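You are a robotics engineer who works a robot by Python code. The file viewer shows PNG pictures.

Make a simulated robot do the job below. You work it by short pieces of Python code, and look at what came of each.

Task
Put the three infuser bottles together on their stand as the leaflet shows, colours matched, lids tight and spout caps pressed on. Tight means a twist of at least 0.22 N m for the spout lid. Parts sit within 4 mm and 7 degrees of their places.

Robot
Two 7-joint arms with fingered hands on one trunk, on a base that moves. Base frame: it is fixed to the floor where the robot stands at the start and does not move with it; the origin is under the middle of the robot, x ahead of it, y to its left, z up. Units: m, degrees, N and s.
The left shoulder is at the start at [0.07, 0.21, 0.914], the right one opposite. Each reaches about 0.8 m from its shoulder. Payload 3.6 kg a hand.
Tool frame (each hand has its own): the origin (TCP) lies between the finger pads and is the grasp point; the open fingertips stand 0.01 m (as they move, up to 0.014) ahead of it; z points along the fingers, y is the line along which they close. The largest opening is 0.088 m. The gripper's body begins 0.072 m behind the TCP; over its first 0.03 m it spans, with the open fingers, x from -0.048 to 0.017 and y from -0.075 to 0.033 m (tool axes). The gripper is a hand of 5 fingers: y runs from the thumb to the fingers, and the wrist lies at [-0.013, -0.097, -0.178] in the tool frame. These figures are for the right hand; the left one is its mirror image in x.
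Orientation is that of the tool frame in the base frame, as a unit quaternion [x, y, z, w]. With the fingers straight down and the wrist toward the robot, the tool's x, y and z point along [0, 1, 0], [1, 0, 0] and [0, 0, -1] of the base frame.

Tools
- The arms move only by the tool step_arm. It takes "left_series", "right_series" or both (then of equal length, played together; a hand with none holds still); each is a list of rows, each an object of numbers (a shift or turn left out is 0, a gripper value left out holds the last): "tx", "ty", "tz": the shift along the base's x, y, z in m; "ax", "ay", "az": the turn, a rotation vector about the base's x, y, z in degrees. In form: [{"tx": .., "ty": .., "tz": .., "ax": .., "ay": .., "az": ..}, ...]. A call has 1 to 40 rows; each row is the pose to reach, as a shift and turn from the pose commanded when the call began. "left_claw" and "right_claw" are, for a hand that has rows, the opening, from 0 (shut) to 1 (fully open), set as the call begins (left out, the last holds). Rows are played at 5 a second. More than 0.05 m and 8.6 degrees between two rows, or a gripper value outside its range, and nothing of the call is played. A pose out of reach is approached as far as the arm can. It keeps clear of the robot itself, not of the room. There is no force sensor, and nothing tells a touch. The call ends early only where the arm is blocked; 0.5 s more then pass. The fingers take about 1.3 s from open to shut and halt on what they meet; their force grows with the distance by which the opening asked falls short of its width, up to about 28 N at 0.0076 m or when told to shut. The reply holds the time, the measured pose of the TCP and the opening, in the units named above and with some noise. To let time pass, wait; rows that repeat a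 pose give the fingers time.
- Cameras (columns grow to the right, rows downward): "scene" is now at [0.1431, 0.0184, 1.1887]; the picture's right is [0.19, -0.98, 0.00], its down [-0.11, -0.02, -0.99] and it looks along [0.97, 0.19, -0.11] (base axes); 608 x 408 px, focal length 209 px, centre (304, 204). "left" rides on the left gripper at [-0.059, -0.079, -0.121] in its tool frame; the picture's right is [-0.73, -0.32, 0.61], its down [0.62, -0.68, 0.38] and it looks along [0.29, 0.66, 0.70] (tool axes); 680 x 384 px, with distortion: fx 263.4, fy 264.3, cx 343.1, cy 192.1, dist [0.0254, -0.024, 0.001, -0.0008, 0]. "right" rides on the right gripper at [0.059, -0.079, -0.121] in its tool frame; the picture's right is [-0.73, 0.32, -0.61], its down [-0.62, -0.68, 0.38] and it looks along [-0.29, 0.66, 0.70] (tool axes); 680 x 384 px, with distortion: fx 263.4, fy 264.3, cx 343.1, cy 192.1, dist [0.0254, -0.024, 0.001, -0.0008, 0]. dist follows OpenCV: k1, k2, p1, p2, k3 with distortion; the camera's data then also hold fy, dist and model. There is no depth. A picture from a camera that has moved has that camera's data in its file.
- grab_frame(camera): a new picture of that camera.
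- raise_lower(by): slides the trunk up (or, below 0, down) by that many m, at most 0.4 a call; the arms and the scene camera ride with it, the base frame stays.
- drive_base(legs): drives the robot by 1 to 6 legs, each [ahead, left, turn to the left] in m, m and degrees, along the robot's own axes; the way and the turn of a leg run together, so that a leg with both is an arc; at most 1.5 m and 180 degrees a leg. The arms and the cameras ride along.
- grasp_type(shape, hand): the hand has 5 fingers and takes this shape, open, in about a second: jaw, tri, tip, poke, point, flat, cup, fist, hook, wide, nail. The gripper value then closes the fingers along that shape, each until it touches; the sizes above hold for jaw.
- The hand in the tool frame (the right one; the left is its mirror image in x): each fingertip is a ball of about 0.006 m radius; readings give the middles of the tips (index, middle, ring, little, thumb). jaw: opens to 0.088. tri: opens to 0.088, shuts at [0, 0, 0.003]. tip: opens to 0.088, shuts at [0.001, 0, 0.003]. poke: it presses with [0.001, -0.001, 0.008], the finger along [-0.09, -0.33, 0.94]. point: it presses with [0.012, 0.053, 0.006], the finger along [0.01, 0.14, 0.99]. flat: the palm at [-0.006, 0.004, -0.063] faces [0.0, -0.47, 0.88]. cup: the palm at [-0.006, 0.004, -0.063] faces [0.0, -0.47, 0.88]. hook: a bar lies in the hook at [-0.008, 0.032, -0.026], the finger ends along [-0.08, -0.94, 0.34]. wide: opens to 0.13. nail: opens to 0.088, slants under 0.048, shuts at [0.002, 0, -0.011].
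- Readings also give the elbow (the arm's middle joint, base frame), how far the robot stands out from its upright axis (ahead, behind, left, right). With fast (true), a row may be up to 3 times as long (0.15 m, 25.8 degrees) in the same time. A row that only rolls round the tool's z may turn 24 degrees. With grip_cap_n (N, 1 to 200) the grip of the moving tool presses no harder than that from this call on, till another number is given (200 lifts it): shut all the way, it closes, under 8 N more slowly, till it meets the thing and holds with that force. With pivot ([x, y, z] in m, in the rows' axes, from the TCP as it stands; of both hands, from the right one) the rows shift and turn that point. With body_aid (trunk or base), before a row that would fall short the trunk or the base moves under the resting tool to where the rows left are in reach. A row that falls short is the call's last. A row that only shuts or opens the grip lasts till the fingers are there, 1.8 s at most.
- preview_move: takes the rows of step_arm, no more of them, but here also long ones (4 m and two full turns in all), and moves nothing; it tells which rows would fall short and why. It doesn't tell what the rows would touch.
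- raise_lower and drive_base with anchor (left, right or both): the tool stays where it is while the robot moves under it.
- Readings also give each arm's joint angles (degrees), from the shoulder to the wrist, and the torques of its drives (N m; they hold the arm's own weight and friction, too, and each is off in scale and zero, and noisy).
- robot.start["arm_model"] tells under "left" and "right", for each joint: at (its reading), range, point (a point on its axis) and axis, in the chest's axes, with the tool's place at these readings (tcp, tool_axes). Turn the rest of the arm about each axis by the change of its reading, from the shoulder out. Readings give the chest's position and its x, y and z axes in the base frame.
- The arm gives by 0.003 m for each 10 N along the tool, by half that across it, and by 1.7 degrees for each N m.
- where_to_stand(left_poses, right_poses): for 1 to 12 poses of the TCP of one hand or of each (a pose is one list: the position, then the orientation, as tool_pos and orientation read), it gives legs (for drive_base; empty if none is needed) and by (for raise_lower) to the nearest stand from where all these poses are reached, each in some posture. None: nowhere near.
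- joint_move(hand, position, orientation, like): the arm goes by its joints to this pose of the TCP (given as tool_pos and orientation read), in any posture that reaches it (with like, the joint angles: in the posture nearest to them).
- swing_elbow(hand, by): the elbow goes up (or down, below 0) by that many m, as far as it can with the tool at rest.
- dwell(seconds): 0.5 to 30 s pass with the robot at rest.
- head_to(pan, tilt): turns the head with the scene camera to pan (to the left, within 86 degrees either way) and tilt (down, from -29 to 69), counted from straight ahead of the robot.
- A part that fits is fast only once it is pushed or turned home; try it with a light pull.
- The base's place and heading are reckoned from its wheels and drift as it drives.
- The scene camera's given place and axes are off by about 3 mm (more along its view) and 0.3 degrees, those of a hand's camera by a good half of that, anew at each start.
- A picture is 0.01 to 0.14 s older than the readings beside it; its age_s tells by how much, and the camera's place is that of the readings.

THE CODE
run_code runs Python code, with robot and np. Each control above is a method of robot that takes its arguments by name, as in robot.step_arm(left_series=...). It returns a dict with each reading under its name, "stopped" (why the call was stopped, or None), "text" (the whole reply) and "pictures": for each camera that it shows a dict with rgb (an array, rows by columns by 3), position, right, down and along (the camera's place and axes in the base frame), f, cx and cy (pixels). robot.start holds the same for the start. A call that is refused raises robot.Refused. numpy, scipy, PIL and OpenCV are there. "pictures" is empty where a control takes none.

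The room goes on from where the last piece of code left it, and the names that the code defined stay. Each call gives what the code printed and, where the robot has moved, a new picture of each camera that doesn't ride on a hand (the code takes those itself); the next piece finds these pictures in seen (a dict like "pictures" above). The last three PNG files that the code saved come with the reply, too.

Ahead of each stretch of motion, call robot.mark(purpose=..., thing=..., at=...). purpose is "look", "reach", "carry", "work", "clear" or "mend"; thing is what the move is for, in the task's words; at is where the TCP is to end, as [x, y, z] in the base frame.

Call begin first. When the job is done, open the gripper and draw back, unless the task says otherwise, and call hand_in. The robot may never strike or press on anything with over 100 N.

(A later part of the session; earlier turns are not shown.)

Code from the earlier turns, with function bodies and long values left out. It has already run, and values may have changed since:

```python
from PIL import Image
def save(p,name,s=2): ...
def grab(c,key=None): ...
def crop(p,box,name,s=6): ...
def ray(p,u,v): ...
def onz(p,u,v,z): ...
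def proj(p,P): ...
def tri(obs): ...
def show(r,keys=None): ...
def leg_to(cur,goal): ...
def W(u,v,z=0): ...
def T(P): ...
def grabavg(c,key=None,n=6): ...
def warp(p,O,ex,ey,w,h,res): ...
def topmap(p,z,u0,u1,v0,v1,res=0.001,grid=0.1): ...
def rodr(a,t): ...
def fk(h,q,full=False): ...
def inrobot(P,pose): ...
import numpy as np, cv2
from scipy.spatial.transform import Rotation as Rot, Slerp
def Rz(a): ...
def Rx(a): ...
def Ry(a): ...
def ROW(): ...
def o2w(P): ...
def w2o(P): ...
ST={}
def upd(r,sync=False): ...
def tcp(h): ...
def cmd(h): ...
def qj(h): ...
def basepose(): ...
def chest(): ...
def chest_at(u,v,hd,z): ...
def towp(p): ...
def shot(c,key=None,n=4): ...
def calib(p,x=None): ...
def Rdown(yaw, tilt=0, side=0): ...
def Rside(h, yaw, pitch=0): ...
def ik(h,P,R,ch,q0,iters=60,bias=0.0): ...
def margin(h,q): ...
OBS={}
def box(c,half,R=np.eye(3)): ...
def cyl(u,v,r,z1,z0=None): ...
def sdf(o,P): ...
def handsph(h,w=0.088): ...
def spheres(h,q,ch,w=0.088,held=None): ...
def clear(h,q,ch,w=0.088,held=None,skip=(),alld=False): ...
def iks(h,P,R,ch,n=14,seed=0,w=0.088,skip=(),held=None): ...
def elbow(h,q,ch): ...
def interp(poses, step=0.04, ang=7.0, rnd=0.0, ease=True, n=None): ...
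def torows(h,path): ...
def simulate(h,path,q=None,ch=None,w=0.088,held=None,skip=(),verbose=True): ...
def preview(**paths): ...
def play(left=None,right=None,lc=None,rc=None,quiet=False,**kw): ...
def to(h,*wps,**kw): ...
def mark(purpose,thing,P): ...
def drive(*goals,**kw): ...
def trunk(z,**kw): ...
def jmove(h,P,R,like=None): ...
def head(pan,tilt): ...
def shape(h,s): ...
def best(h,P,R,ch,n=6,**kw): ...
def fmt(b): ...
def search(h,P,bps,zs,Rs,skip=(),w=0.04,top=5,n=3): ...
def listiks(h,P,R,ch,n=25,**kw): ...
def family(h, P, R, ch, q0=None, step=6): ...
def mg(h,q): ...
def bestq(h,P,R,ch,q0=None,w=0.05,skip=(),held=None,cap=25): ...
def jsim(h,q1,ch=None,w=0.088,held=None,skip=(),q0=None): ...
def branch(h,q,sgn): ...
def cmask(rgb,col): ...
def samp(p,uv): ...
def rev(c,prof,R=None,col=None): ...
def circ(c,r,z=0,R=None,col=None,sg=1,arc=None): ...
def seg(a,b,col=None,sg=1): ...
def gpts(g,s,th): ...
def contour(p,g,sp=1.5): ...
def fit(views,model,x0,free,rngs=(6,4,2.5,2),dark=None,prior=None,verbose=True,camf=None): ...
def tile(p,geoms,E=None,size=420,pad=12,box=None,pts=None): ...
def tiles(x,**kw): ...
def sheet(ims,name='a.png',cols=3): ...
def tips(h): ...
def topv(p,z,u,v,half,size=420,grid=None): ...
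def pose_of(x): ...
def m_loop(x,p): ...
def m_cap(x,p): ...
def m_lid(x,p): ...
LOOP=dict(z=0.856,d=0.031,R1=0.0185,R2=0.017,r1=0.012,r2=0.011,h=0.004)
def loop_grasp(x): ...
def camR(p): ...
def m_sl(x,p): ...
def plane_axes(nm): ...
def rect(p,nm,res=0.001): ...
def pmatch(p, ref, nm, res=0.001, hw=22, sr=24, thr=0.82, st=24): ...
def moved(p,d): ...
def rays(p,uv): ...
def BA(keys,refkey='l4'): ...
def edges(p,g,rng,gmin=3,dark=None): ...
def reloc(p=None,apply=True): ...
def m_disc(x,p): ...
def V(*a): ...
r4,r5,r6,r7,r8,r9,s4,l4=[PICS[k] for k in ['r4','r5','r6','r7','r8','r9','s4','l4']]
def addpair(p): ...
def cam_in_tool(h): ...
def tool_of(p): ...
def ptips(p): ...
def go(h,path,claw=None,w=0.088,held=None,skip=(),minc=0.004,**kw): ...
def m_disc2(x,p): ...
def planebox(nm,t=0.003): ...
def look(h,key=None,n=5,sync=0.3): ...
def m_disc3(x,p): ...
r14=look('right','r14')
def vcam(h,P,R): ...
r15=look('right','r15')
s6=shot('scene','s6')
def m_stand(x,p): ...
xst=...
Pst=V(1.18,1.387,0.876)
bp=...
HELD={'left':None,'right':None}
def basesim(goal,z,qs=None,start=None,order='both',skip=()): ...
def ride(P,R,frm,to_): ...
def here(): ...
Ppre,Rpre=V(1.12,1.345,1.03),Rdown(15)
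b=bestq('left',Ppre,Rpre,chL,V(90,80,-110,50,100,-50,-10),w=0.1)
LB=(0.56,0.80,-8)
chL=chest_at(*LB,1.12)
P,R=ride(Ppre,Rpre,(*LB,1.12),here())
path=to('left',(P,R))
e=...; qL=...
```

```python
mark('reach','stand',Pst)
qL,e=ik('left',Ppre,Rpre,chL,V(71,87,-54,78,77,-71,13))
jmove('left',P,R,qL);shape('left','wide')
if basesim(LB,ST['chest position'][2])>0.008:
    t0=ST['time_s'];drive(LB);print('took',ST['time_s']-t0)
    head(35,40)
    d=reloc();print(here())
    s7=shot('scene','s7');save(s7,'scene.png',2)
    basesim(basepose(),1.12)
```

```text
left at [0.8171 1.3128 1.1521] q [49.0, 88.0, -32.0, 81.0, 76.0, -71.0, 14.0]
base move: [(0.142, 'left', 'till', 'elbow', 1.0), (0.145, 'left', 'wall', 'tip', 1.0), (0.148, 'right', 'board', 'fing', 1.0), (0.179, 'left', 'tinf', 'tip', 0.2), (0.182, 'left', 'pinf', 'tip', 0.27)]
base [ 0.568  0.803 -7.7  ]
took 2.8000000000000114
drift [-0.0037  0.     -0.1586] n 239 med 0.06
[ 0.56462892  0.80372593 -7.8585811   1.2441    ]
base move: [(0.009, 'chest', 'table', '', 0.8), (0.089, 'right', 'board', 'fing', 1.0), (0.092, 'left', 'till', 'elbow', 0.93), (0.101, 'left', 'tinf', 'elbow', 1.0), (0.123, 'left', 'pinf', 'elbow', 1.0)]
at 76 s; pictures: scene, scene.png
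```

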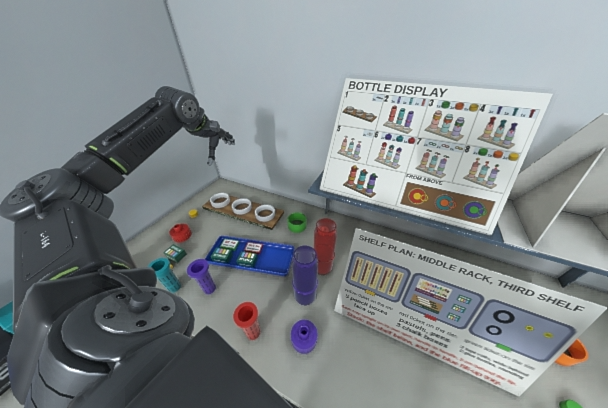

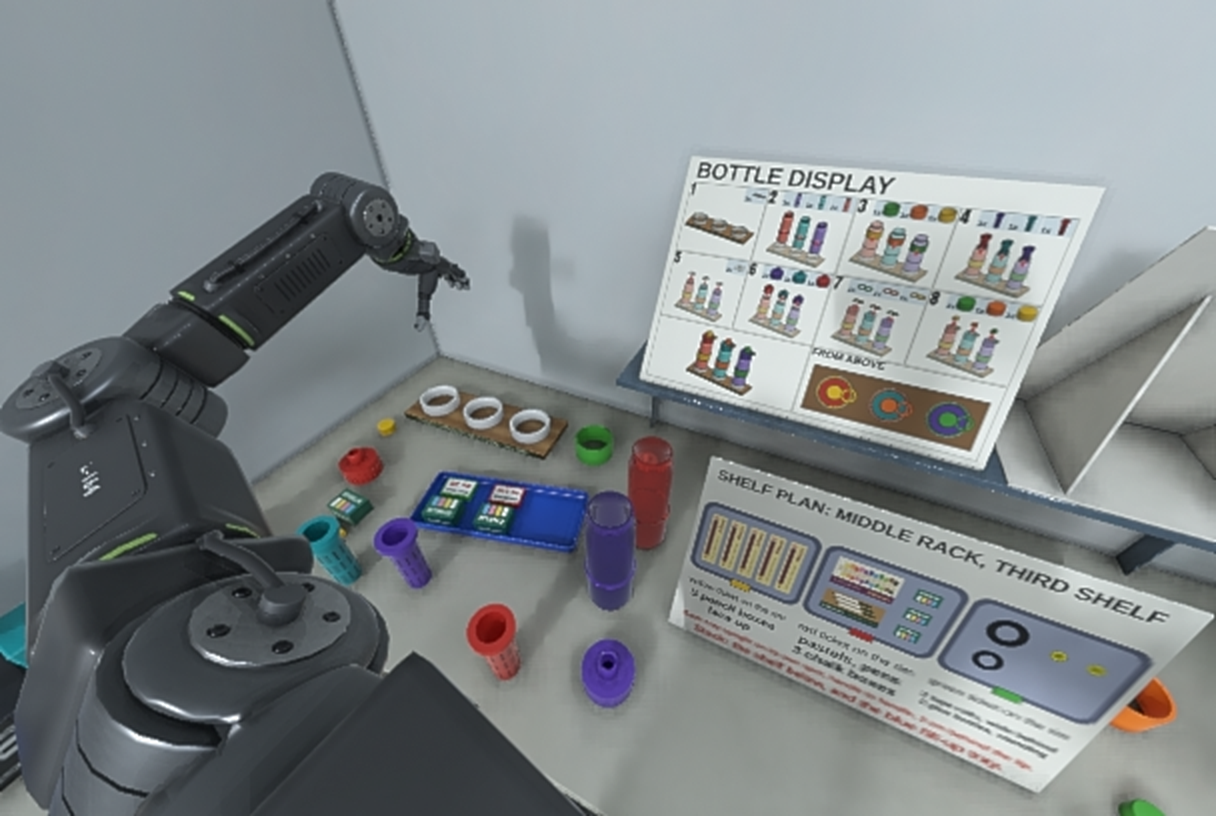

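```python
s7=shot('scene','s7',8);l7=look('left','l7')
trunk(1.12)
s8=shot('scene','s8',8);l8=look('left','l8')
O,ex,ey,w,h=plane_axes('leaf')
ims=[warp(p,O,ex,ey,w,h,0.0003).astype(float) for p in (s7,s8)]
im=np.mean(ims,0);im=np.clip(im+0.8*(im-cv2.GaussianBlur(im,(0,0),5)),0,255)
Image.fromarray(im.astype(np.uint8)).save('a.png')
save(l8,'left.png',2)
```

```text
chest z 1.1205
at 78 s; pictures: scene, a.png, left.png
```

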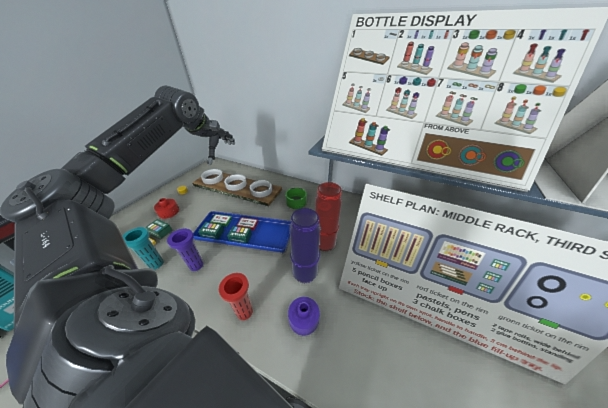

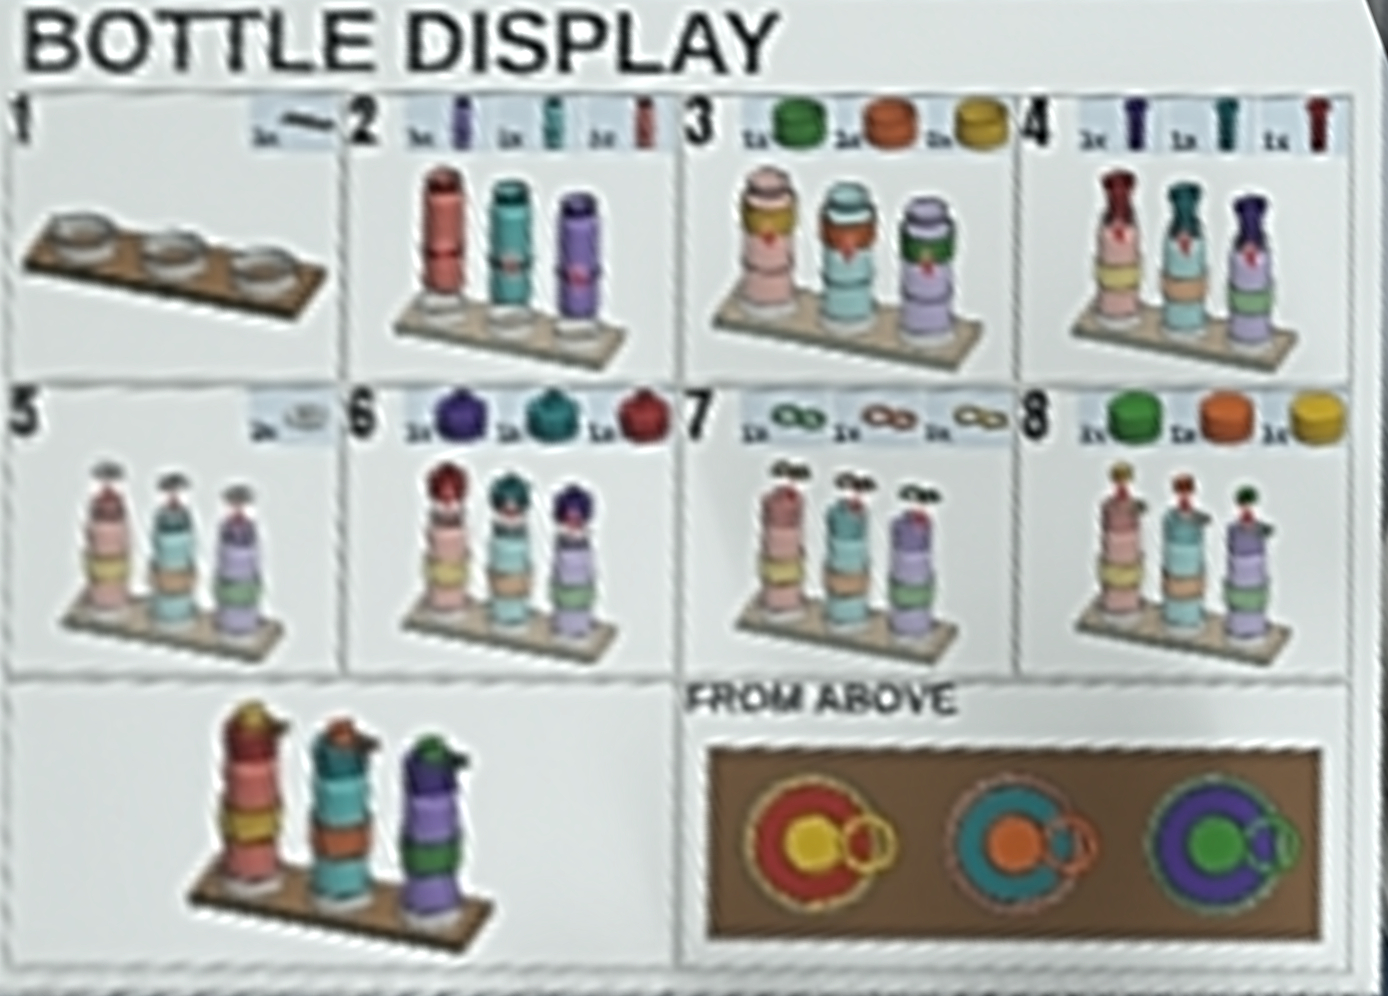

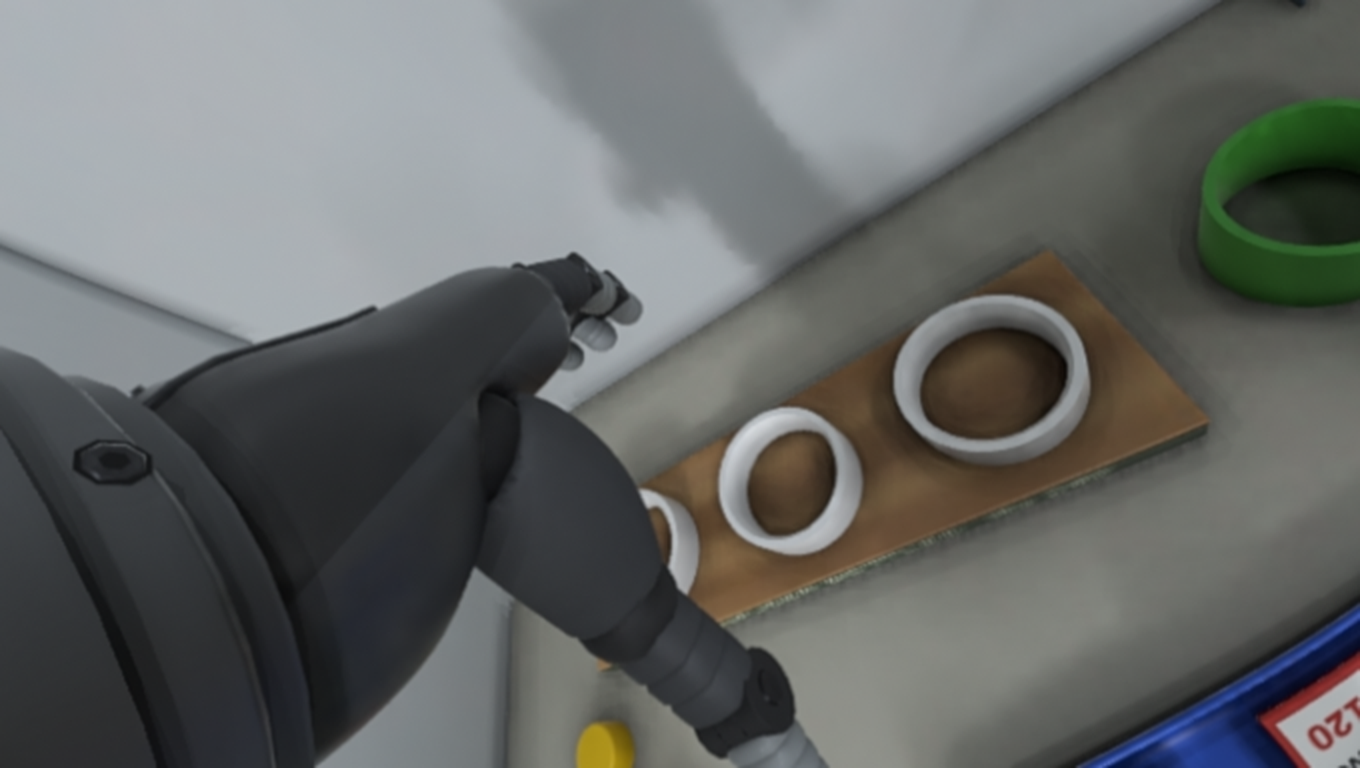

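```python
def m_stand(x,p):
    c,R=pose_of(x);G=[];L,Wd,t=x['L']/2,x['W']/2,x['t']
    for k in x.get('ks',(-1,0,1)):
        cc=c+R[:,1]*k*x['sp'];G.append(rev(cc,[(x['R'],t),(x['R'],t+x['h'])],R,'white'))
        if x.get('inner',1) and p['cam']!='scene': G.append(circ(cc,x['ri'],t,R,'white',-1,-60))
    if x.get('board',1):
        q=lambda a,b,z:c+R@V(a*Wd,b*L,z)
        G+=[seg(q(1,1,t),q(1,-1,t)),seg(q(-1,1,t),q(1,1,t)),seg(q(-1,-1,t),q(-1,1,t)),seg(q(-1,-1,t),q(1,-1,t))]
    return G
xst=fit([l8,l7,s8,s7],m_stand,dict(xst,ri=0.0335,t=0.012,h=0.025),['u','v','yaw','L','W','t','R','h','sp','ri'],dark=60)
x=fit([l8],m_stand,dict(xst,board=0,ks=(0,-1)),['u','v','yaw'],dark=40)
sheet(tiles(xst,size=600)[:2])
print(ST['left_fingertips'],ST['left_width'])
```

```text
{'u': 1.1797, 'v': 1.3864, 'yaw': 5.1176, 'L': 0.3498, 'W': 0.1094, 't': 0.0174, 'R': 0.0399, 'h': 0.0233, 'sp': 0.1152, 'ri': 0.0339} sd [0.0001, 0.0001, 0.0252, 0.0004, 0.0002, 0.0003, 0.0001, 0.0002, 0.0001, 0.0001] n [720, 830, 262, 246] med px 0.21
{'u': 1.1799, 'v': 1.3864, 'yaw': 5.0807} sd [0.0001, 0.0001, 0.0574] n [393] med px 0.14
[[-0.0051, 0.0704, -0.0133], [0.0085, 0.0718, -0.0115], [0.0231, 0.0719, -0.0145], [0.0382, 0.0643, -0.0315], [-0.0004, -0.0707, -0.0126]] 0.13
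at 78 s; pictures: a.png
```

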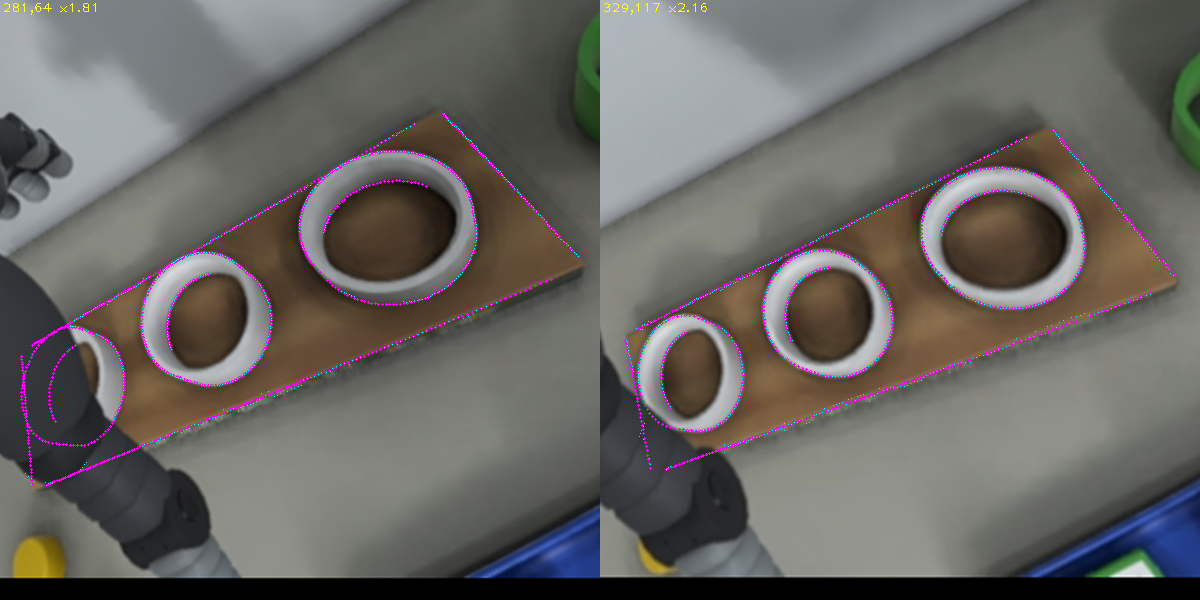

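```python
Rg=Rdown(12);Pg=V(x['u'],x['v'],0.878)-Rg@V(0.003,0,0)
go('left',to('left',(Pg+[0,0,0.06],Rg),(Pg,Rg),step=0.03,rnd=0.5),claw=0.78,w=0.1,skip=('stand',))
print(ST['left_fingertips']);l9=look('left','l9')
play(left=[cmd('left')],lc=0,grip_cap_n=26);print(ST['left_fingertips'],ST['left_joint torques'])
l10=look('left','l10',sync=0)
P,R=cmd('left');mark('carry','stand',(0.82,0.70,0.878))
play(left=[(P+[0,0,0.003],R),(P+[0,0,0.006],R),(P+[0,0,0.009],R)]);print(ST['left_joint torques'])
l11=look('left','l11',sync=0);s9=shot('scene','s9')
for p in (l10,l11):
    x1=fit([p],m_stand,dict(x,board=1,ks=(-1,),a=0,b=0),['u','v','z','yaw','a','b'],dark=40)
x1=fit([s9],m_stand,dict(x,board=1,ks=(-1,1)),['z'],dark=60)
sheet([l10['rgb'],l11['rgb']])
```

```text
left n 7 ikerr 0.0000 jmargin (10, 6, 0) clear [(0.025, 'pinf', 'elbow', 6), (0.036, 'tinf', 'elbow', 6), (0.049, 'table', 'tip', 6), (0.084, 'wall', 'fing', 4)] q [47.0, 68.0, -32.0, 51.0, 72.0, -56.0, -7.0]
left at [1.1793 1.3827 0.8771] err mm [-1.2 -0.8 -0.9] deg [0.3 0.2 0.1] w 0.1011 q [46.0, 69.0, -33.0, 52.0, 73.0, -56.0, -6.0]
[[-0.0051, 0.0557, -0.0009], [0.0085, 0.056, -0.0013], [0.0226, 0.057, -0.0028], [0.0355, 0.0541, -0.0213], [-0.0009, -0.0578, -0.0016]]
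left at [1.179  1.3821 0.8787] err mm [-1.1 -1.6  0.8] deg [0.2 0.1 0.1] w 0.0794 q [47.0, 69.0, -33.0, 52.0, 73.0, -56.0, -6.0]
[[-0.0045, 0.0487, 0.0015], [0.0086, 0.0429, 0.003], [0.0232, 0.041, 0.0009], [0.0355, 0.0405, -0.0113], [0.0005, -0.0446, 0.0027]] [5.52, 7.33, 3.19, 1.18, -0.1, 0.32, 0.02]
left at [1.181  1.3837 0.8825] err mm [ 0.8 -0.  -4.4] deg [0.2 0.1 0.1] w 0.076 q [48.0, 69.0, -33.0, 52.0, 72.0, -57.0, -6.0]
[8.93, 9.05, 5.88, 2.69, 0.15, 1.41, 0.06]
{'u': 1.1778, 'v': 1.3861, 'z': 0.8508, 'yaw': 5.2012, 'a': 0.1873, 'b': -0.0583} sd [0.0001, 0.0, 0.0001, 0.0451, 0.0409, 0.1021] n [444] med px 0.18
{'u': 1.1811, 'v': 1.3873, 'z': 0.8529, 'yaw': 4.9832, 'a': -0.6259, 'b': 0.1958} sd [0.0001, 0.0, 0.0001, 0.0448, 0.0513, 0.1129] n [450] med px 0.17
{'z': 0.8549} sd [0.0005] n [175] med px 0.30
at 82 s; pictures: scene, a.png
```

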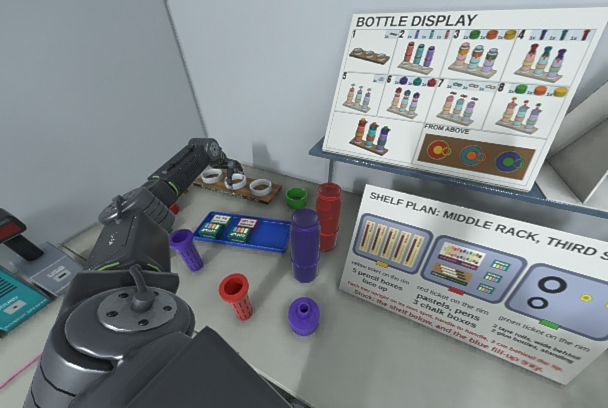

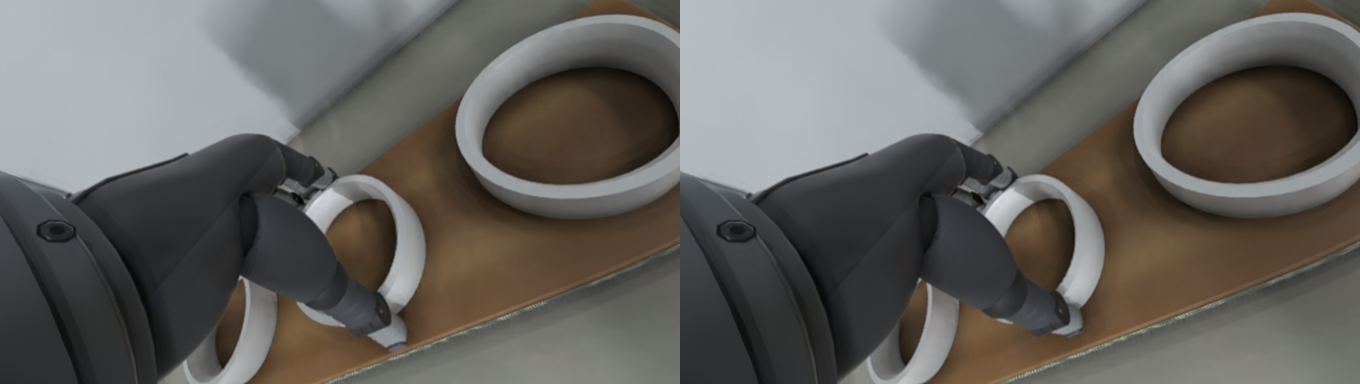

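```python
P,R=cmd('left')
play(left=[(P+[0,0,0.005*i],R) for i in (1,2,3)],lc=0,grip_cap_n=200);print(ST['left_joint torques'],ST['left_fingertips'])
l12=look('left','l12',sync=0);s9=shot('scene','s9')
def standfit(p,xx):
    x1=fit([p],m_stand,dict(xx,board=1,ks=(-1,)),['u','v','z','yaw','a','b'],dark=40)
    c,Rs=pose_of(x1);P,R=p['tool'];print('in tool',(R.T@(c-P)*1000).round(1));return x1
x0_=standfit(l11,dict(x,a=0,b=0))
x1=standfit(l12,dict(x0_,z=x0_['z']+0.015))
fit([s9],m_stand,dict(x1,board=1,ks=(-1,1)),['z','a'],dark=60)
crop(s9,(180,130,300,220),'a.png',7)
```

```text
left at [1.1816 1.3831 0.9013] err mm [ 1.4 -0.6 -0.6] deg [0.1 0.  0.1] w 0.0781 q [49.0, 70.0, -33.0, 53.0, 72.0, -59.0, -5.0]
[8.53, 9.15, 6.18, 2.61, 0.16, 1.5, 0.06] [[-0.0044, 0.0454, 0.0037], [0.0102, 0.043, 0.0037], [0.0241, 0.0397, 0.0007], [0.0355, 0.0405, -0.0113], [-0.0004, -0.0396, 0.0036]]
{'u': 1.1811, 'v': 1.3873, 'z': 0.8529, 'yaw': 4.9832, 'a': -0.6259, 'b': 0.1958} sd [0.0001, 0.0, 0.0001, 0.0448, 0.0513, 0.1129] n [450] med px 0.17
in tool [ 3.3  0.9 29.2]
{'u': 1.1818, 'v': 1.3854, 'z': 0.8655, 'yaw': 5.0574, 'a': -1.1043, 'b': 1.1355} sd [0.0001, 0.0001, 0.0002, 0.045, 0.0699, 0.2229] n [425] med px 1.05
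in tool [ 1.7  0.8 35.8]
{'z': 0.8702, 'a': 1.889} sd [0.0006, 0.2858] n [175] med px 0.58
at 84 s; pictures: scene, a.png
```

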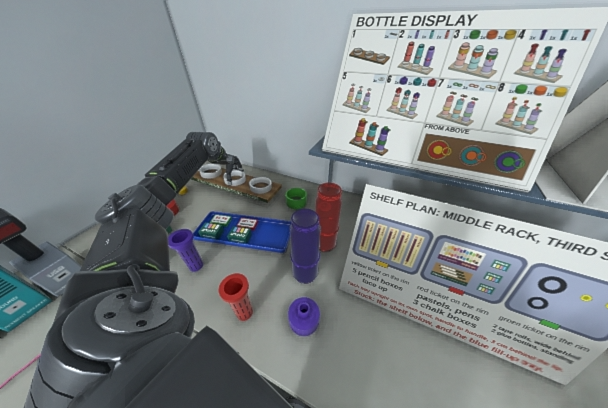

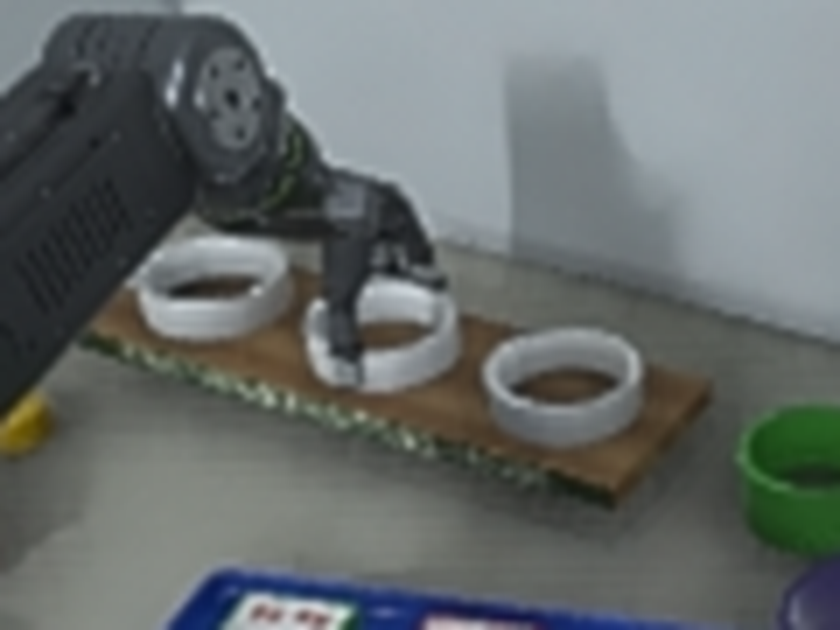

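```python
l13=look('left','l13',sync=0)
x1=fit([l13],m_stand,dict(x0_,z=0.8715,a=1.5,b=0,ks=(-1,)),['u','v','z','yaw','a','b'],dark=40,rngs=(12,8,5,3,2))
x1=standfit(l13,x1);x2=standfit(l12,x1)
print(l13['tool'][0],l12['tool'][0])
sheet([l11['rgb'],l13['rgb']])
```

```text
{'u': 1.1799, 'v': 1.3893, 'z': 0.872, 'yaw': 5.4883, 'a': 2.9218, 'b': 3.3146} sd [0.0001, 0.0001, 0.0002, 0.0411, 0.064, 0.1142] n [495] med px 0.29
{'u': 1.18, 'v': 1.3893, 'z': 0.8719, 'yaw': 5.4876, 'a': 2.8949, 'b': 3.2641} sd [0.0001, 0.0001, 0.0002, 0.0417, 0.0704, 0.122] n [497] med px 0.30
in tool [ 5.9 -0.2 29.4]
{'u': 1.18, 'v': 1.3893, 'z': 0.8717, 'yaw': 5.4594, 'a': 2.805, 'b': 3.1905} sd [0.0001, 0.0001, 0.0002, 0.0434, 0.0757, 0.1245] n [475] med px 0.30
in tool [ 5.9 -0.1 29.6]
[1.18144507 1.38347266 0.90134019] [1.18143961 1.38348941 0.90134209]
at 84 s; pictures: a.png
```

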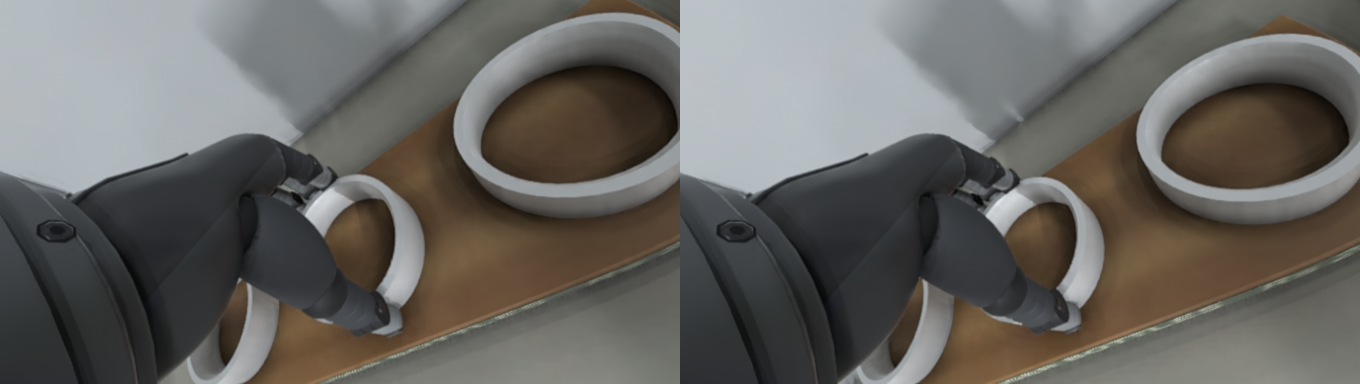

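```python
del OBS['stand']
P,R=l13['tool'];c,Rs=pose_of(x1)
hs=np.array([list(R.T@(c+Rs@V(a,b,0.02)-P))+[0.025] for a in(-0.035,0.035) for b in np.linspace(-0.155,0.155,9)]);HELD['left']=hs
trunk(1.245)
l14=look('left','l14');x1=standfit(l14,dict(x1,z=x1['z']+0.125))
M1=(0.34,0.66,0)
path=to('left',(V(0.99,1.26,1.026),Rdown(6)),step=0.03)
s=simulate('left',path,w=0.08,held=hs);preview(left=path)
basesim(M1,1.245,{'left':s['q']})
P2,R2=ride(*path[-1],here(),(*M1,1.245));print(P2)
p2=interp([(P2,R2),(V(0.78,0.92,1.026),Rdown(8.5)),(V(0.81,0.70,0.99),Rdown(8.5)),(V(0.82,0.70,0.88),Rdown(8.5))],rnd=0.7)
simulate('left',p2,q=s['q'],ch=chest_at(*M1,1.245),w=0.08,held=hs);
```

```text
chest z 1.2454
{'u': 1.1805, 'v': 1.3898, 'z': 0.9946, 'yaw': 5.2691, 'a': 2.8126, 'b': 3.3735} sd [0.0001, 0.0001, 0.0002, 0.0417, 0.0598, 0.1095] n [472] med px 0.31
in tool [ 5.9 -0.1 29.4]
left n 9 ikerr 0.0000 jmargin (24, 6, 0) clear [(0.071, 'pinf', 'held', 8), (0.082, 'pbot', 'held', 8), (0.09, 'gsl', 'held', 2), (0.09, 'wall', 'held', 0)] q [26.0, 122.0, -59.0, 121.0, 70.0, -19.0, 46.0]
preview: every row is in reach
left fingertips at the last pose, as now bent (base frame): [[1.624, 0.157, 1.024], [1.63, 0.17, 1.024], [1.638, 0.184, 1.028], [1.646, 0.192, 1.04], [1.56, 0.215, 1.024]]
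base move: [(0.014, 'left', 'rinf', 'held', 0.73), (0.022, 'left', 'pinf', 'held', 0.53), (0.029, 'left', 'tinf', 'held', 0.67), (0.073, 'left', 'pbot', 'held', 0.13), (0.095, 'left', 'tray', 'held', 0.0)]
[0.69899058 1.17014934 1.0256    ]
left n 16 ikerr 0.0000 jmargin (0, 6, 6) clear [(-0.006, 'plid', 'held', 14), (0.015, 'table', 'held', 15), (0.018, 'rinf', 'held', 8), (0.052, 'tinf', 'held', 0)] q [92.0, 15.0, -129.0, 107.0, 40.0, -68.0, 123.0]
at 86 s; pictures: scene
```

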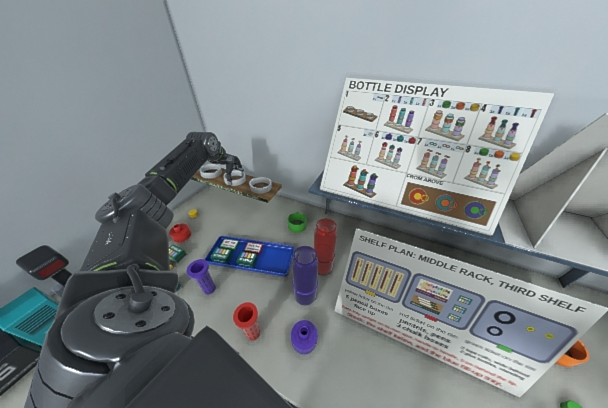

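```python
LID=dict(r=0.0337,h=0.034,rs=0.011,H=0.054)
xpl=fit([s7,s8,r15],m_lid,dict(LID,u=0.853,v=0.92,z=0.85,col='purple'),['u','v','r','h','rs','H'])
xol=fit([r14,r9],m_loop,dict(LOOP,u=0.80,v=0.495,z=0.85,yaw=-92,col='orange',h=0.004,r1=0.013,R1=0.0182),['u','v','yaw','z'])
OBS['plid']=cyl(xpl['u'],xpl['v'],xpl['r'],0.85+xpl['H'],0.85)
def m_inf(x,p):
    c,R=pose_of(x);return [rev(c,[(x['r0'],0),(x['r0'],x['z1']),(x['r1'],x['z2']),(x['r1'],x['H']-x['t']),(x['rf'],x['H']-x['t']+1e-4),(x['rf'],x['H'])],R,x['col'])]
xri=fit([s7,s8,r15,s6],m_inf,dict(u=0.812,v=1.045,z=0.85,col='red',r0=0.018,z1=0.085,r1=0.023,z2=0.10,rf=0.027,t=0.004,H=0.113),['u','v','r0','z1','r1','z2','rf','H'])
sheet(tiles(xpl,size=300)+tiles(xri,size=300)+tiles(xol,size=300)[:1],cols=4)
go('left',to('left',(V(0.99,1.26,1.045),Rdown(6)),step=0.03),w=0.08,held=hs)
if basesim(M1,1.245)>0.02:
    drive(M1);head(5,48);reloc()
    l15=look('left','l15');P,R=l15['tool'];print(P)
```

```text
{'u': 0.8601, 'v': 0.9224, 'r': 0.0333, 'h': 0.0324, 'rs': 0.0112, 'H': 0.0518} sd [0.0002, 0.0002, 0.0001, 0.0006, 0.0023, 0.0021] n [102, 116, 81] med px 0.13
{'u': 0.7963, 'v': 0.495, 'yaw': -91.2137, 'z': 0.8505} sd [0.0001, 0.0001, 0.1813, 0.0002] n [351, 397] med px 0.62
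{'u': 0.8125, 'v': 1.0482, 'r0': 0.0179, 'z1': 0.0801, 'r1': 0.0246, 'z2': 0.1024, 'rf': 0.0271, 'H': 0.1163} sd [0.0002, 0.0004, 0.0002, 0.0039, 0.0008, 0.0031, 0.0002, 0.0007] n [98, 113, 75, 84] med px 0.20
left n 9 ikerr 0.0000 jmargin (23, 6, 0) clear [(0.081, 'pinf', 'held', 8), (0.082, 'pbot', 'held', 8), (0.09, 'wall', 'held', 0), (0.095, 'gsl', 'held', 2)] q [26.0, 124.0, -57.0, 121.0, 78.0, -20.0, 40.0]
left at [0.9902 1.2579 1.0472] err mm [ 0.2 -2.1  2.2] deg [-0.2 -0.2  0.2] w 0.0763 q [30.0, 123.0, -58.0, 121.0, 79.0, -23.0, 39.0]
base move: [(0.037, 'left', 'rinf', 'held', 0.73), (0.045, 'left', 'pinf', 'held', 0.53), (0.051, 'left', 'tinf', 'held', 0.67), (0.056, 'left', 'pbot', 'held', 0.33), (0.098, 'left', 'rbot', 'held', 0.0)]
base [ 0.341  0.658 -0.159]
drift [ 0.0024 -0.001  -0.1328] n 234 med 0.04
[0.70002891 1.1660788  1.04769549]
at 93 s; pictures: scene, a.png
```

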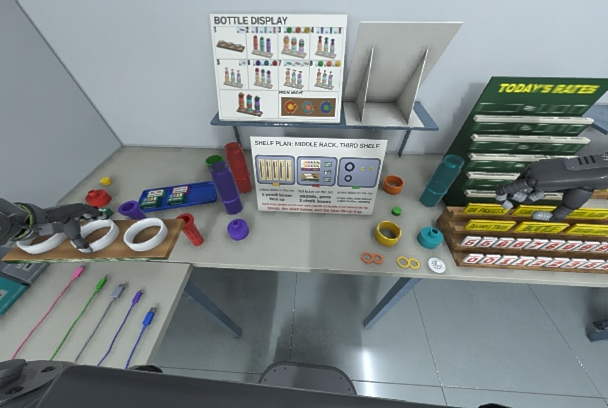

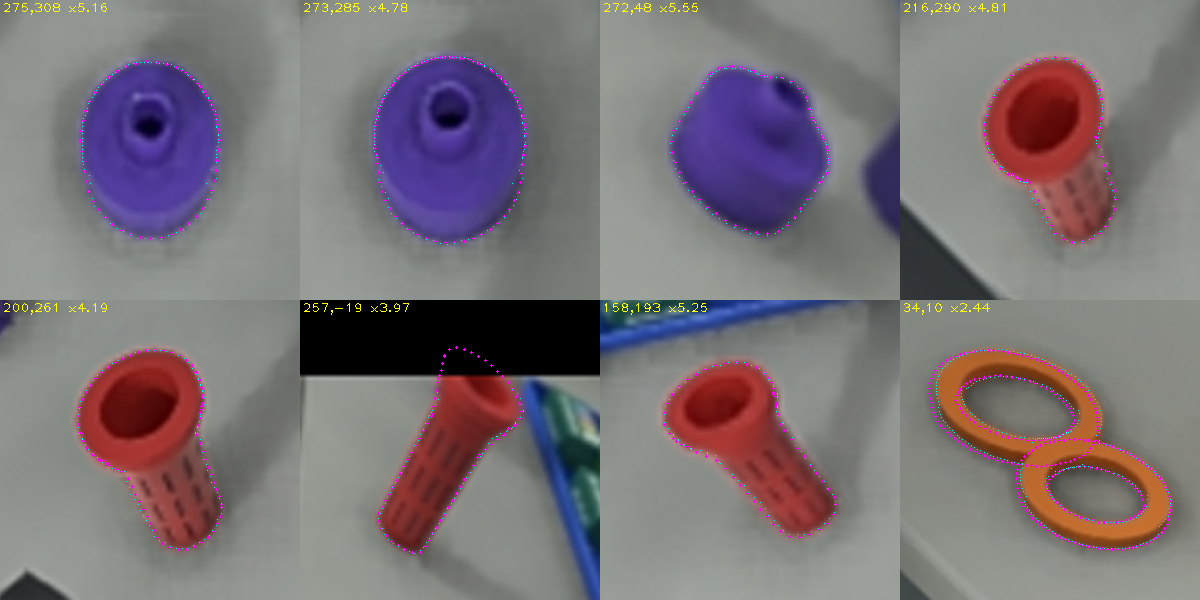

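```python
def carry_pose(p_from,x,p_to):
    # object's pose x seen with tool pose p_from -> parameters at tool pose p_to
    c,Rs=pose_of(x);M=p_to[1]@p_from[1].T;c2=M@(c-p_from[0])+p_to[0];e=Rot.from_matrix(M@Rs).as_euler('XYZ',degrees=True)
    y={k:v for k,v in x.items() if k[0]!='_'};y.update(u=c2[0],v=c2[1],z=c2[2],a=e[0],b=e[1],yaw=e[2]);return y
def tool_for(tool,x,c_goal,R_goal):
    c,Rs=pose_of(x);M=R_goal@Rs.T;return np.array(c_goal,float)+M@(tool[0]-c),M@tool[1]
x1=standfit(l15,carry_pose(l14['tool'],x1,l15['tool']))
Pe,Re=tool_for(l15['tool'],x1,(0.825,0.701,0.85),Rz(1.7))
print(Pe)
path=to('left',(V(0.77,0.92,1.04),Re),(V(0.81,0.73,1.0),Re),(Pe+[0,0,0.085],Re),(Pe+[0,0,0.04],Re),rnd=0.8,step=0.035)
s=simulate('left',path,w=0.08,held=hs);preview(left=path+[(Pe,Re)])
```

```text
{'u': 0.6986, 'v': 1.1713, 'z': 1.0151, 'yaw': 6.8163, 'a': 0.343, 'b': 2.27} sd [0.0001, 0.0, 0.0001, 0.039, 0.0453, 0.1024] n [643] med px 0.35
in tool [ 5.5 -0.2 32.5]
[0.82472258 0.69601166 0.88262399]
left n 17 ikerr 0.0000 jmargin (0, 6, 7) clear [(0.012, 'plid', 'held', 16), (0.028, 'rinf', 'held', 9), (0.061, 'table', 'held', 16), (0.065, 'ysl', 'held', 16)] q [98.0, 17.0, -128.0, 112.0, 42.0, -71.0, 124.0]
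preview: every row is in reach
left fingertips at the last pose, as now bent (base frame): [[1.111, -0.122, 0.88], [1.118, -0.109, 0.88], [1.122, -0.096, 0.883], [1.131, -0.086, 0.896], [1.045, -0.068, 0.878]]
at 93 s; pictures: scene
```

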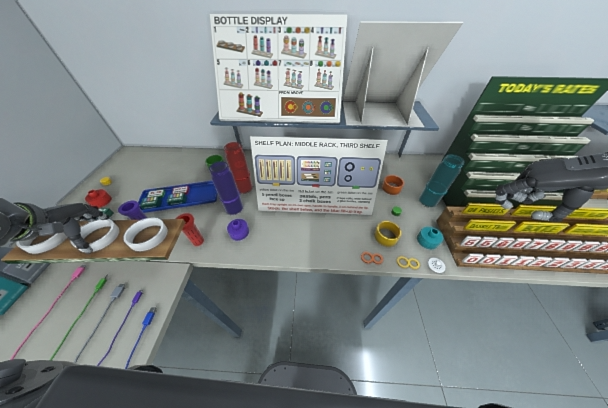

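```python
go('left',path,w=0.08,held=hs)
l16=look('left','l16');x2=standfit(l16,carry_pose(l15['tool'],x1,l16['tool']))
Pe,Re=tool_for(l16['tool'],x2,(0.825,0.701,0.85),Rz(1.7));print(Pe)
if abs(x2['z']-0.89)<0.012:
    play(left=to('left',(Pe+[0,0,0.006],Re),step=0.015)+[(Pe+[0,0,0.001],Re),(Pe-[0,0,0.002],Re)]);print(ST['left_joint torques'])
    l17=look('left','l17',sync=0);x3=standfit(l17,carry_pose(l16['tool'],x2,l17['tool']))
```

```text
left n 17 ikerr 0.0000 jmargin (0, 6, 7) clear [(0.012, 'plid', 'held', 16), (0.028, 'rinf', 'held', 9), (0.061, 'table', 'held', 16), (0.065, 'ysl', 'held', 16)] q [98.0, 17.0, -128.0, 112.0, 42.0, -71.0, 124.0]
left at [0.8269 0.6955 0.9228] err mm [ 2.2 -0.5  0.2] deg [-0.1 -0.2 -0. ] w 0.0781 q [96.0, 18.0, -126.0, 112.0, 41.0, -72.0, 123.0]
{'u': 0.8229, 'v': 0.6989, 'z': 0.8923, 'yaw': 0.1107, 'a': -1.083, 'b': 2.5018} sd [0.0001, 0.0001, 0.0002, 0.0381, 0.0585, 0.2196] n [428] med px 0.85
in tool [ 5.  -2.6 29.3]
[0.82593383 0.69634163 0.87949242]
left at [0.8276 0.6974 0.8823] err mm [1.6 1.  4.8] deg [-0.1  0.1 -0. ] w 0.0777 q [91.0, 15.0, -129.0, 108.0, 35.0, -74.0, 128.0]
[7.32, -1.33, 3.33, 1.0, 0.09, 0.45, -0.05]
{'u': 0.8274, 'v': 0.7023, 'z': 0.8505, 'yaw': 3.2096, 'a': 0.2042, 'b': -0.6202} sd [0.0001, 0.0001, 0.0001, 0.0412, 0.0435, 0.1156] n [585] med px 0.41
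in tool [ 5.2 -2.  32.6]
at 99 s; pictures: scene
```

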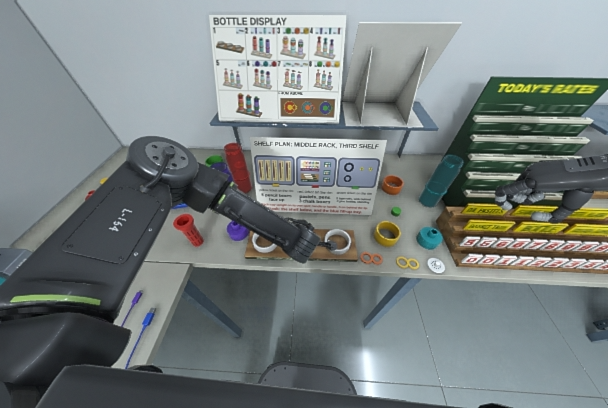

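```python
P,R=cmd('left');P=P+[0,0,0.003]
play(left=[(P,R)],lc=0.8);HELD['left']=None
mark('clear','stand',(0.84,0.78,1.10))
go('left',to('left',(P+[0,0,0.07],R),(V(0.84,0.78,1.10),Rdown(-10)),rnd=0.8),w=0.1)
l18=look('left','l18');s10=shot('scene','s10')
STD=fit([l18],m_stand,dict(x3,a=0,b=0,z=0.85,ks=(-1,0,1)),['u','v','yaw'],dark=40)
fit([s10],m_stand,STD,['u','v','yaw'],dark=40)
def m_bot(x,p):
    c,R=pose_of(x);H=x['H'];return [rev(c,[(x['r'],0),(x['r'],x['zs']),(x['rn'],x['zn']),(x['rn'],H)],R,x['col'])]
xpb=fit([l18,r15,s7,s8,s10],m_bot,dict(u=0.965,v=0.972,z=0.85,col='purple',r=0.032,zs=0.165,zn=0.177,rn=0.028,H=0.195),['u','v','r','zs','zn','rn','H'])
xtb=fit([r14,r9,s10,s6],m_bot,dict(xpb,u=1.068,v=0.225,col='teal'),['u','v','r','zs','zn','rn','H'])
sheet(tiles(STD,size=450)+tiles(xpb,size=450)[:2]+tiles(xtb,size=450)[:3])
```

```text
left at [0.8267 0.6974 0.8826] err mm [0.8 1.  2.1] deg [-0.  -0.1  0. ] w 0.082 q [91.0, 15.0, -129.0, 108.0, 35.0, -74.0, 128.0]
left n 8 ikerr 0.0000 jmargin (8, 6, 0) clear [(0.067, 'table', 'tip', 0), (0.086, 'board', 'tip', 0), (0.094, 'CHEST', 'upper', 0), (0.116, 'boardback', 'tip', 3)] q [130.0, 40.0, -131.0, 123.0, 69.0, -50.0, 80.0]
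left at [0.8407 0.7819 1.098 ] err mm [ 0.7  1.9 -2. ] deg [-0.  -0.   0.1] w 0.1034 q [125.0, 43.0, -124.0, 123.0, 68.0, -56.0, 78.0]
{'u': 0.8281, 'v': 0.7025, 'yaw': 2.8604} sd [0.0, 0.0, 0.0197] n [1044] med px 0.17
{'u': 0.8274, 'v': 0.7021, 'yaw': 2.8598} sd [0.0002, 0.0002, 0.1364] n [356] med px 0.21
{'u': 0.9656, 'v': 0.9719, 'r': 0.0314, 'zs': 0.1723, 'zn': -0.0646, 'rn': 0.0289, 'H': 0.1957} sd [0.0003, 0.0003, 0.0002, 0.0008, 6.6442, 0.0005, 0.0009] n [26, 120, 96, 117, 72] med px 0.41
{'u': 1.0613, 'v': 0.23, 'r': 0.031, 'zs': 0.0792, 'zn': 0.4284, 'rn': 0.0257, 'H': 0.1546} sd [0.0005, 0.0003, 0.0001, 0.0338, 0.2123, 0.0018, 0.0345] n [142, 170, 91, 92] med px 0.36
at 103 s; pictures: scene, a.png
```

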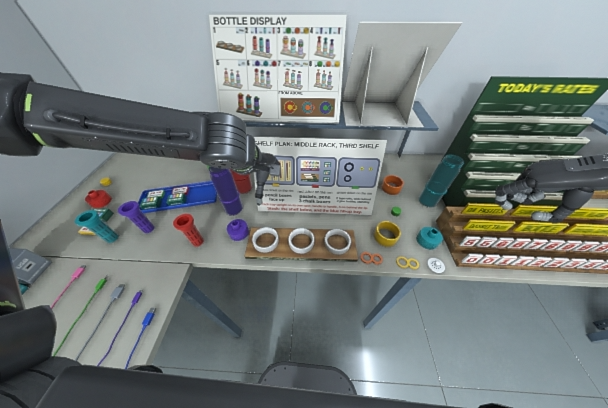

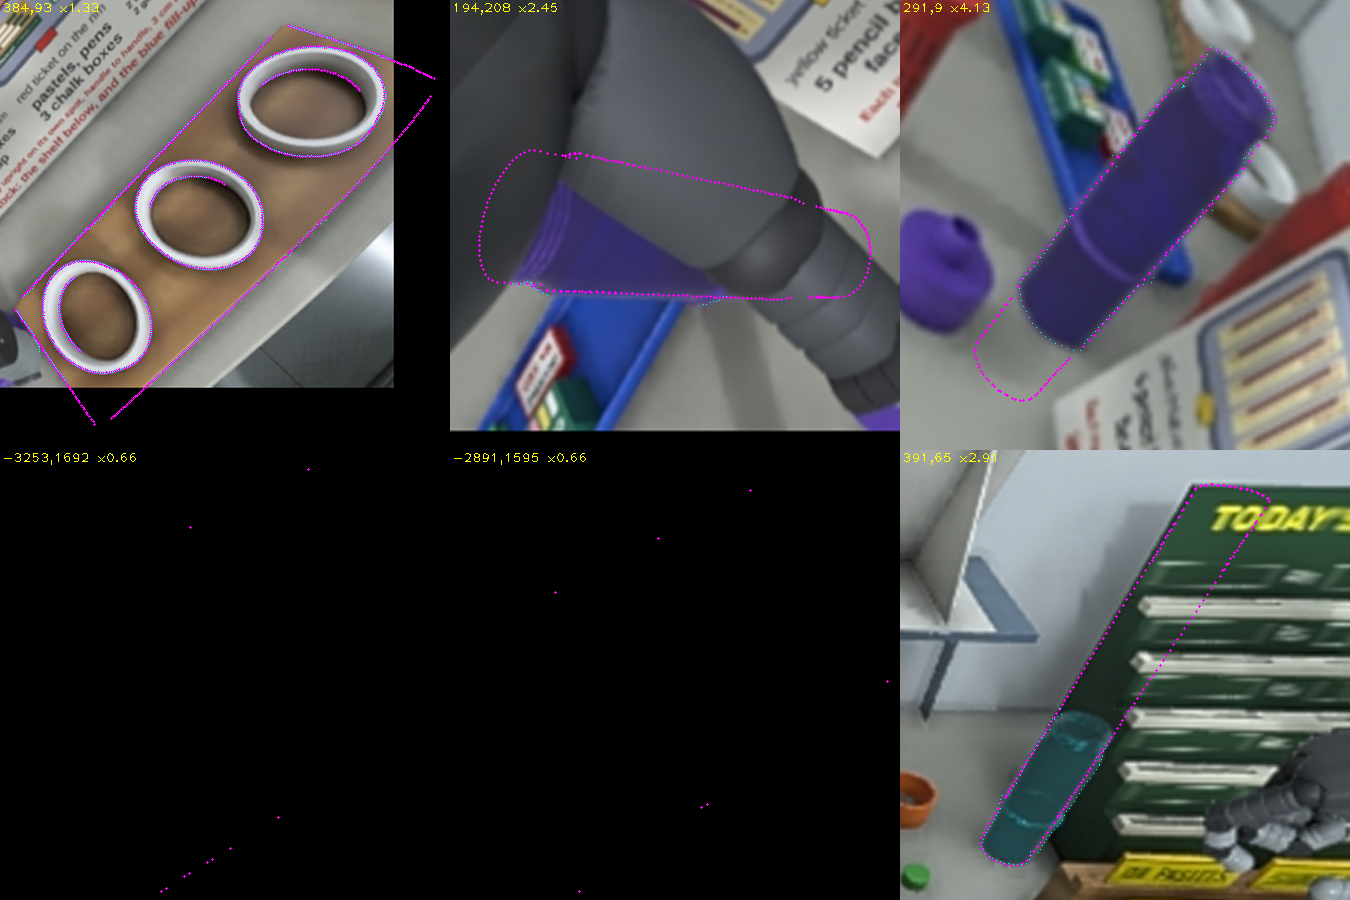

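```python
def m_bot(x,p):
    c,R=pose_of(x);H=x['H'];return [rev(c,[(x['r'],0.002),(x['r'],x['zr']-0.002),(x['rr'],x['zr']-0.0019),(x['rr'],x['zr']+0.0019),(x['r'],x['zr']+0.002),(x['r'],x['zs']),(x['rn'],x['zn']),(x['rn'],H)],R,x['col'])]
BOT=dict(r=0.0315,zs=0.165,zn=0.177,rn=0.0285,H=0.195,zr=0.06,rr=0.0345)
pr=dict(zs=0.003,zn=0.003,zr=0.003,rr=0.001)
xtb=fit([r14,r9,s10,s6],m_bot,dict(BOT,u=1.065,v=0.229,z=0.85,col='teal'),['u','v','r','zs','zn','rn','H','zr','rr'],prior=pr)
xpb=fit([r15,s7,s8,s10,l4],m_bot,dict(BOT,u=0.9656,v=0.972,z=0.85,col='purple'),['u','v','r','rn','H'])
xrb=fit([s7,s8,s6,l4],m_bot,dict(BOT,u=1.078,v=0.963,z=0.85,col='red'),['u','v'])
sheet([tile(r14,xtb['_g'][0],size=700),tile(s8,xpb['_g'][2]+xrb['_g'][1],size=700)])
```

```text
{'u': 1.0613, 'v': 0.2301, 'r': 0.0311, 'zs': 0.1671, 'zn': 0.177, 'rn': 0.0267, 'H': 0.1972, 'zr': 0.0639, 'rr': 0.0308} sd [0.0004, 0.0002, 0.0001, 0.0005, 0.0006, 0.0001, 0.0001, 0.0011, 0.0004] n [222, 252, 111, 117] med px 0.39
{'u': 0.9656, 'v': 0.9722, 'r': 0.0315, 'rn': 0.0294, 'H': 0.1954} sd [0.0003, 0.0002, 0.0002, 0.0004, 0.0008] n [128, 129, 143, 85, 137] med px 0.51
{'u': 1.0819, 'v': 0.9653} sd [0.0004, 0.0002] n [104, 111, 111, 125] med px 0.46
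at 103 s; pictures: a.png
```

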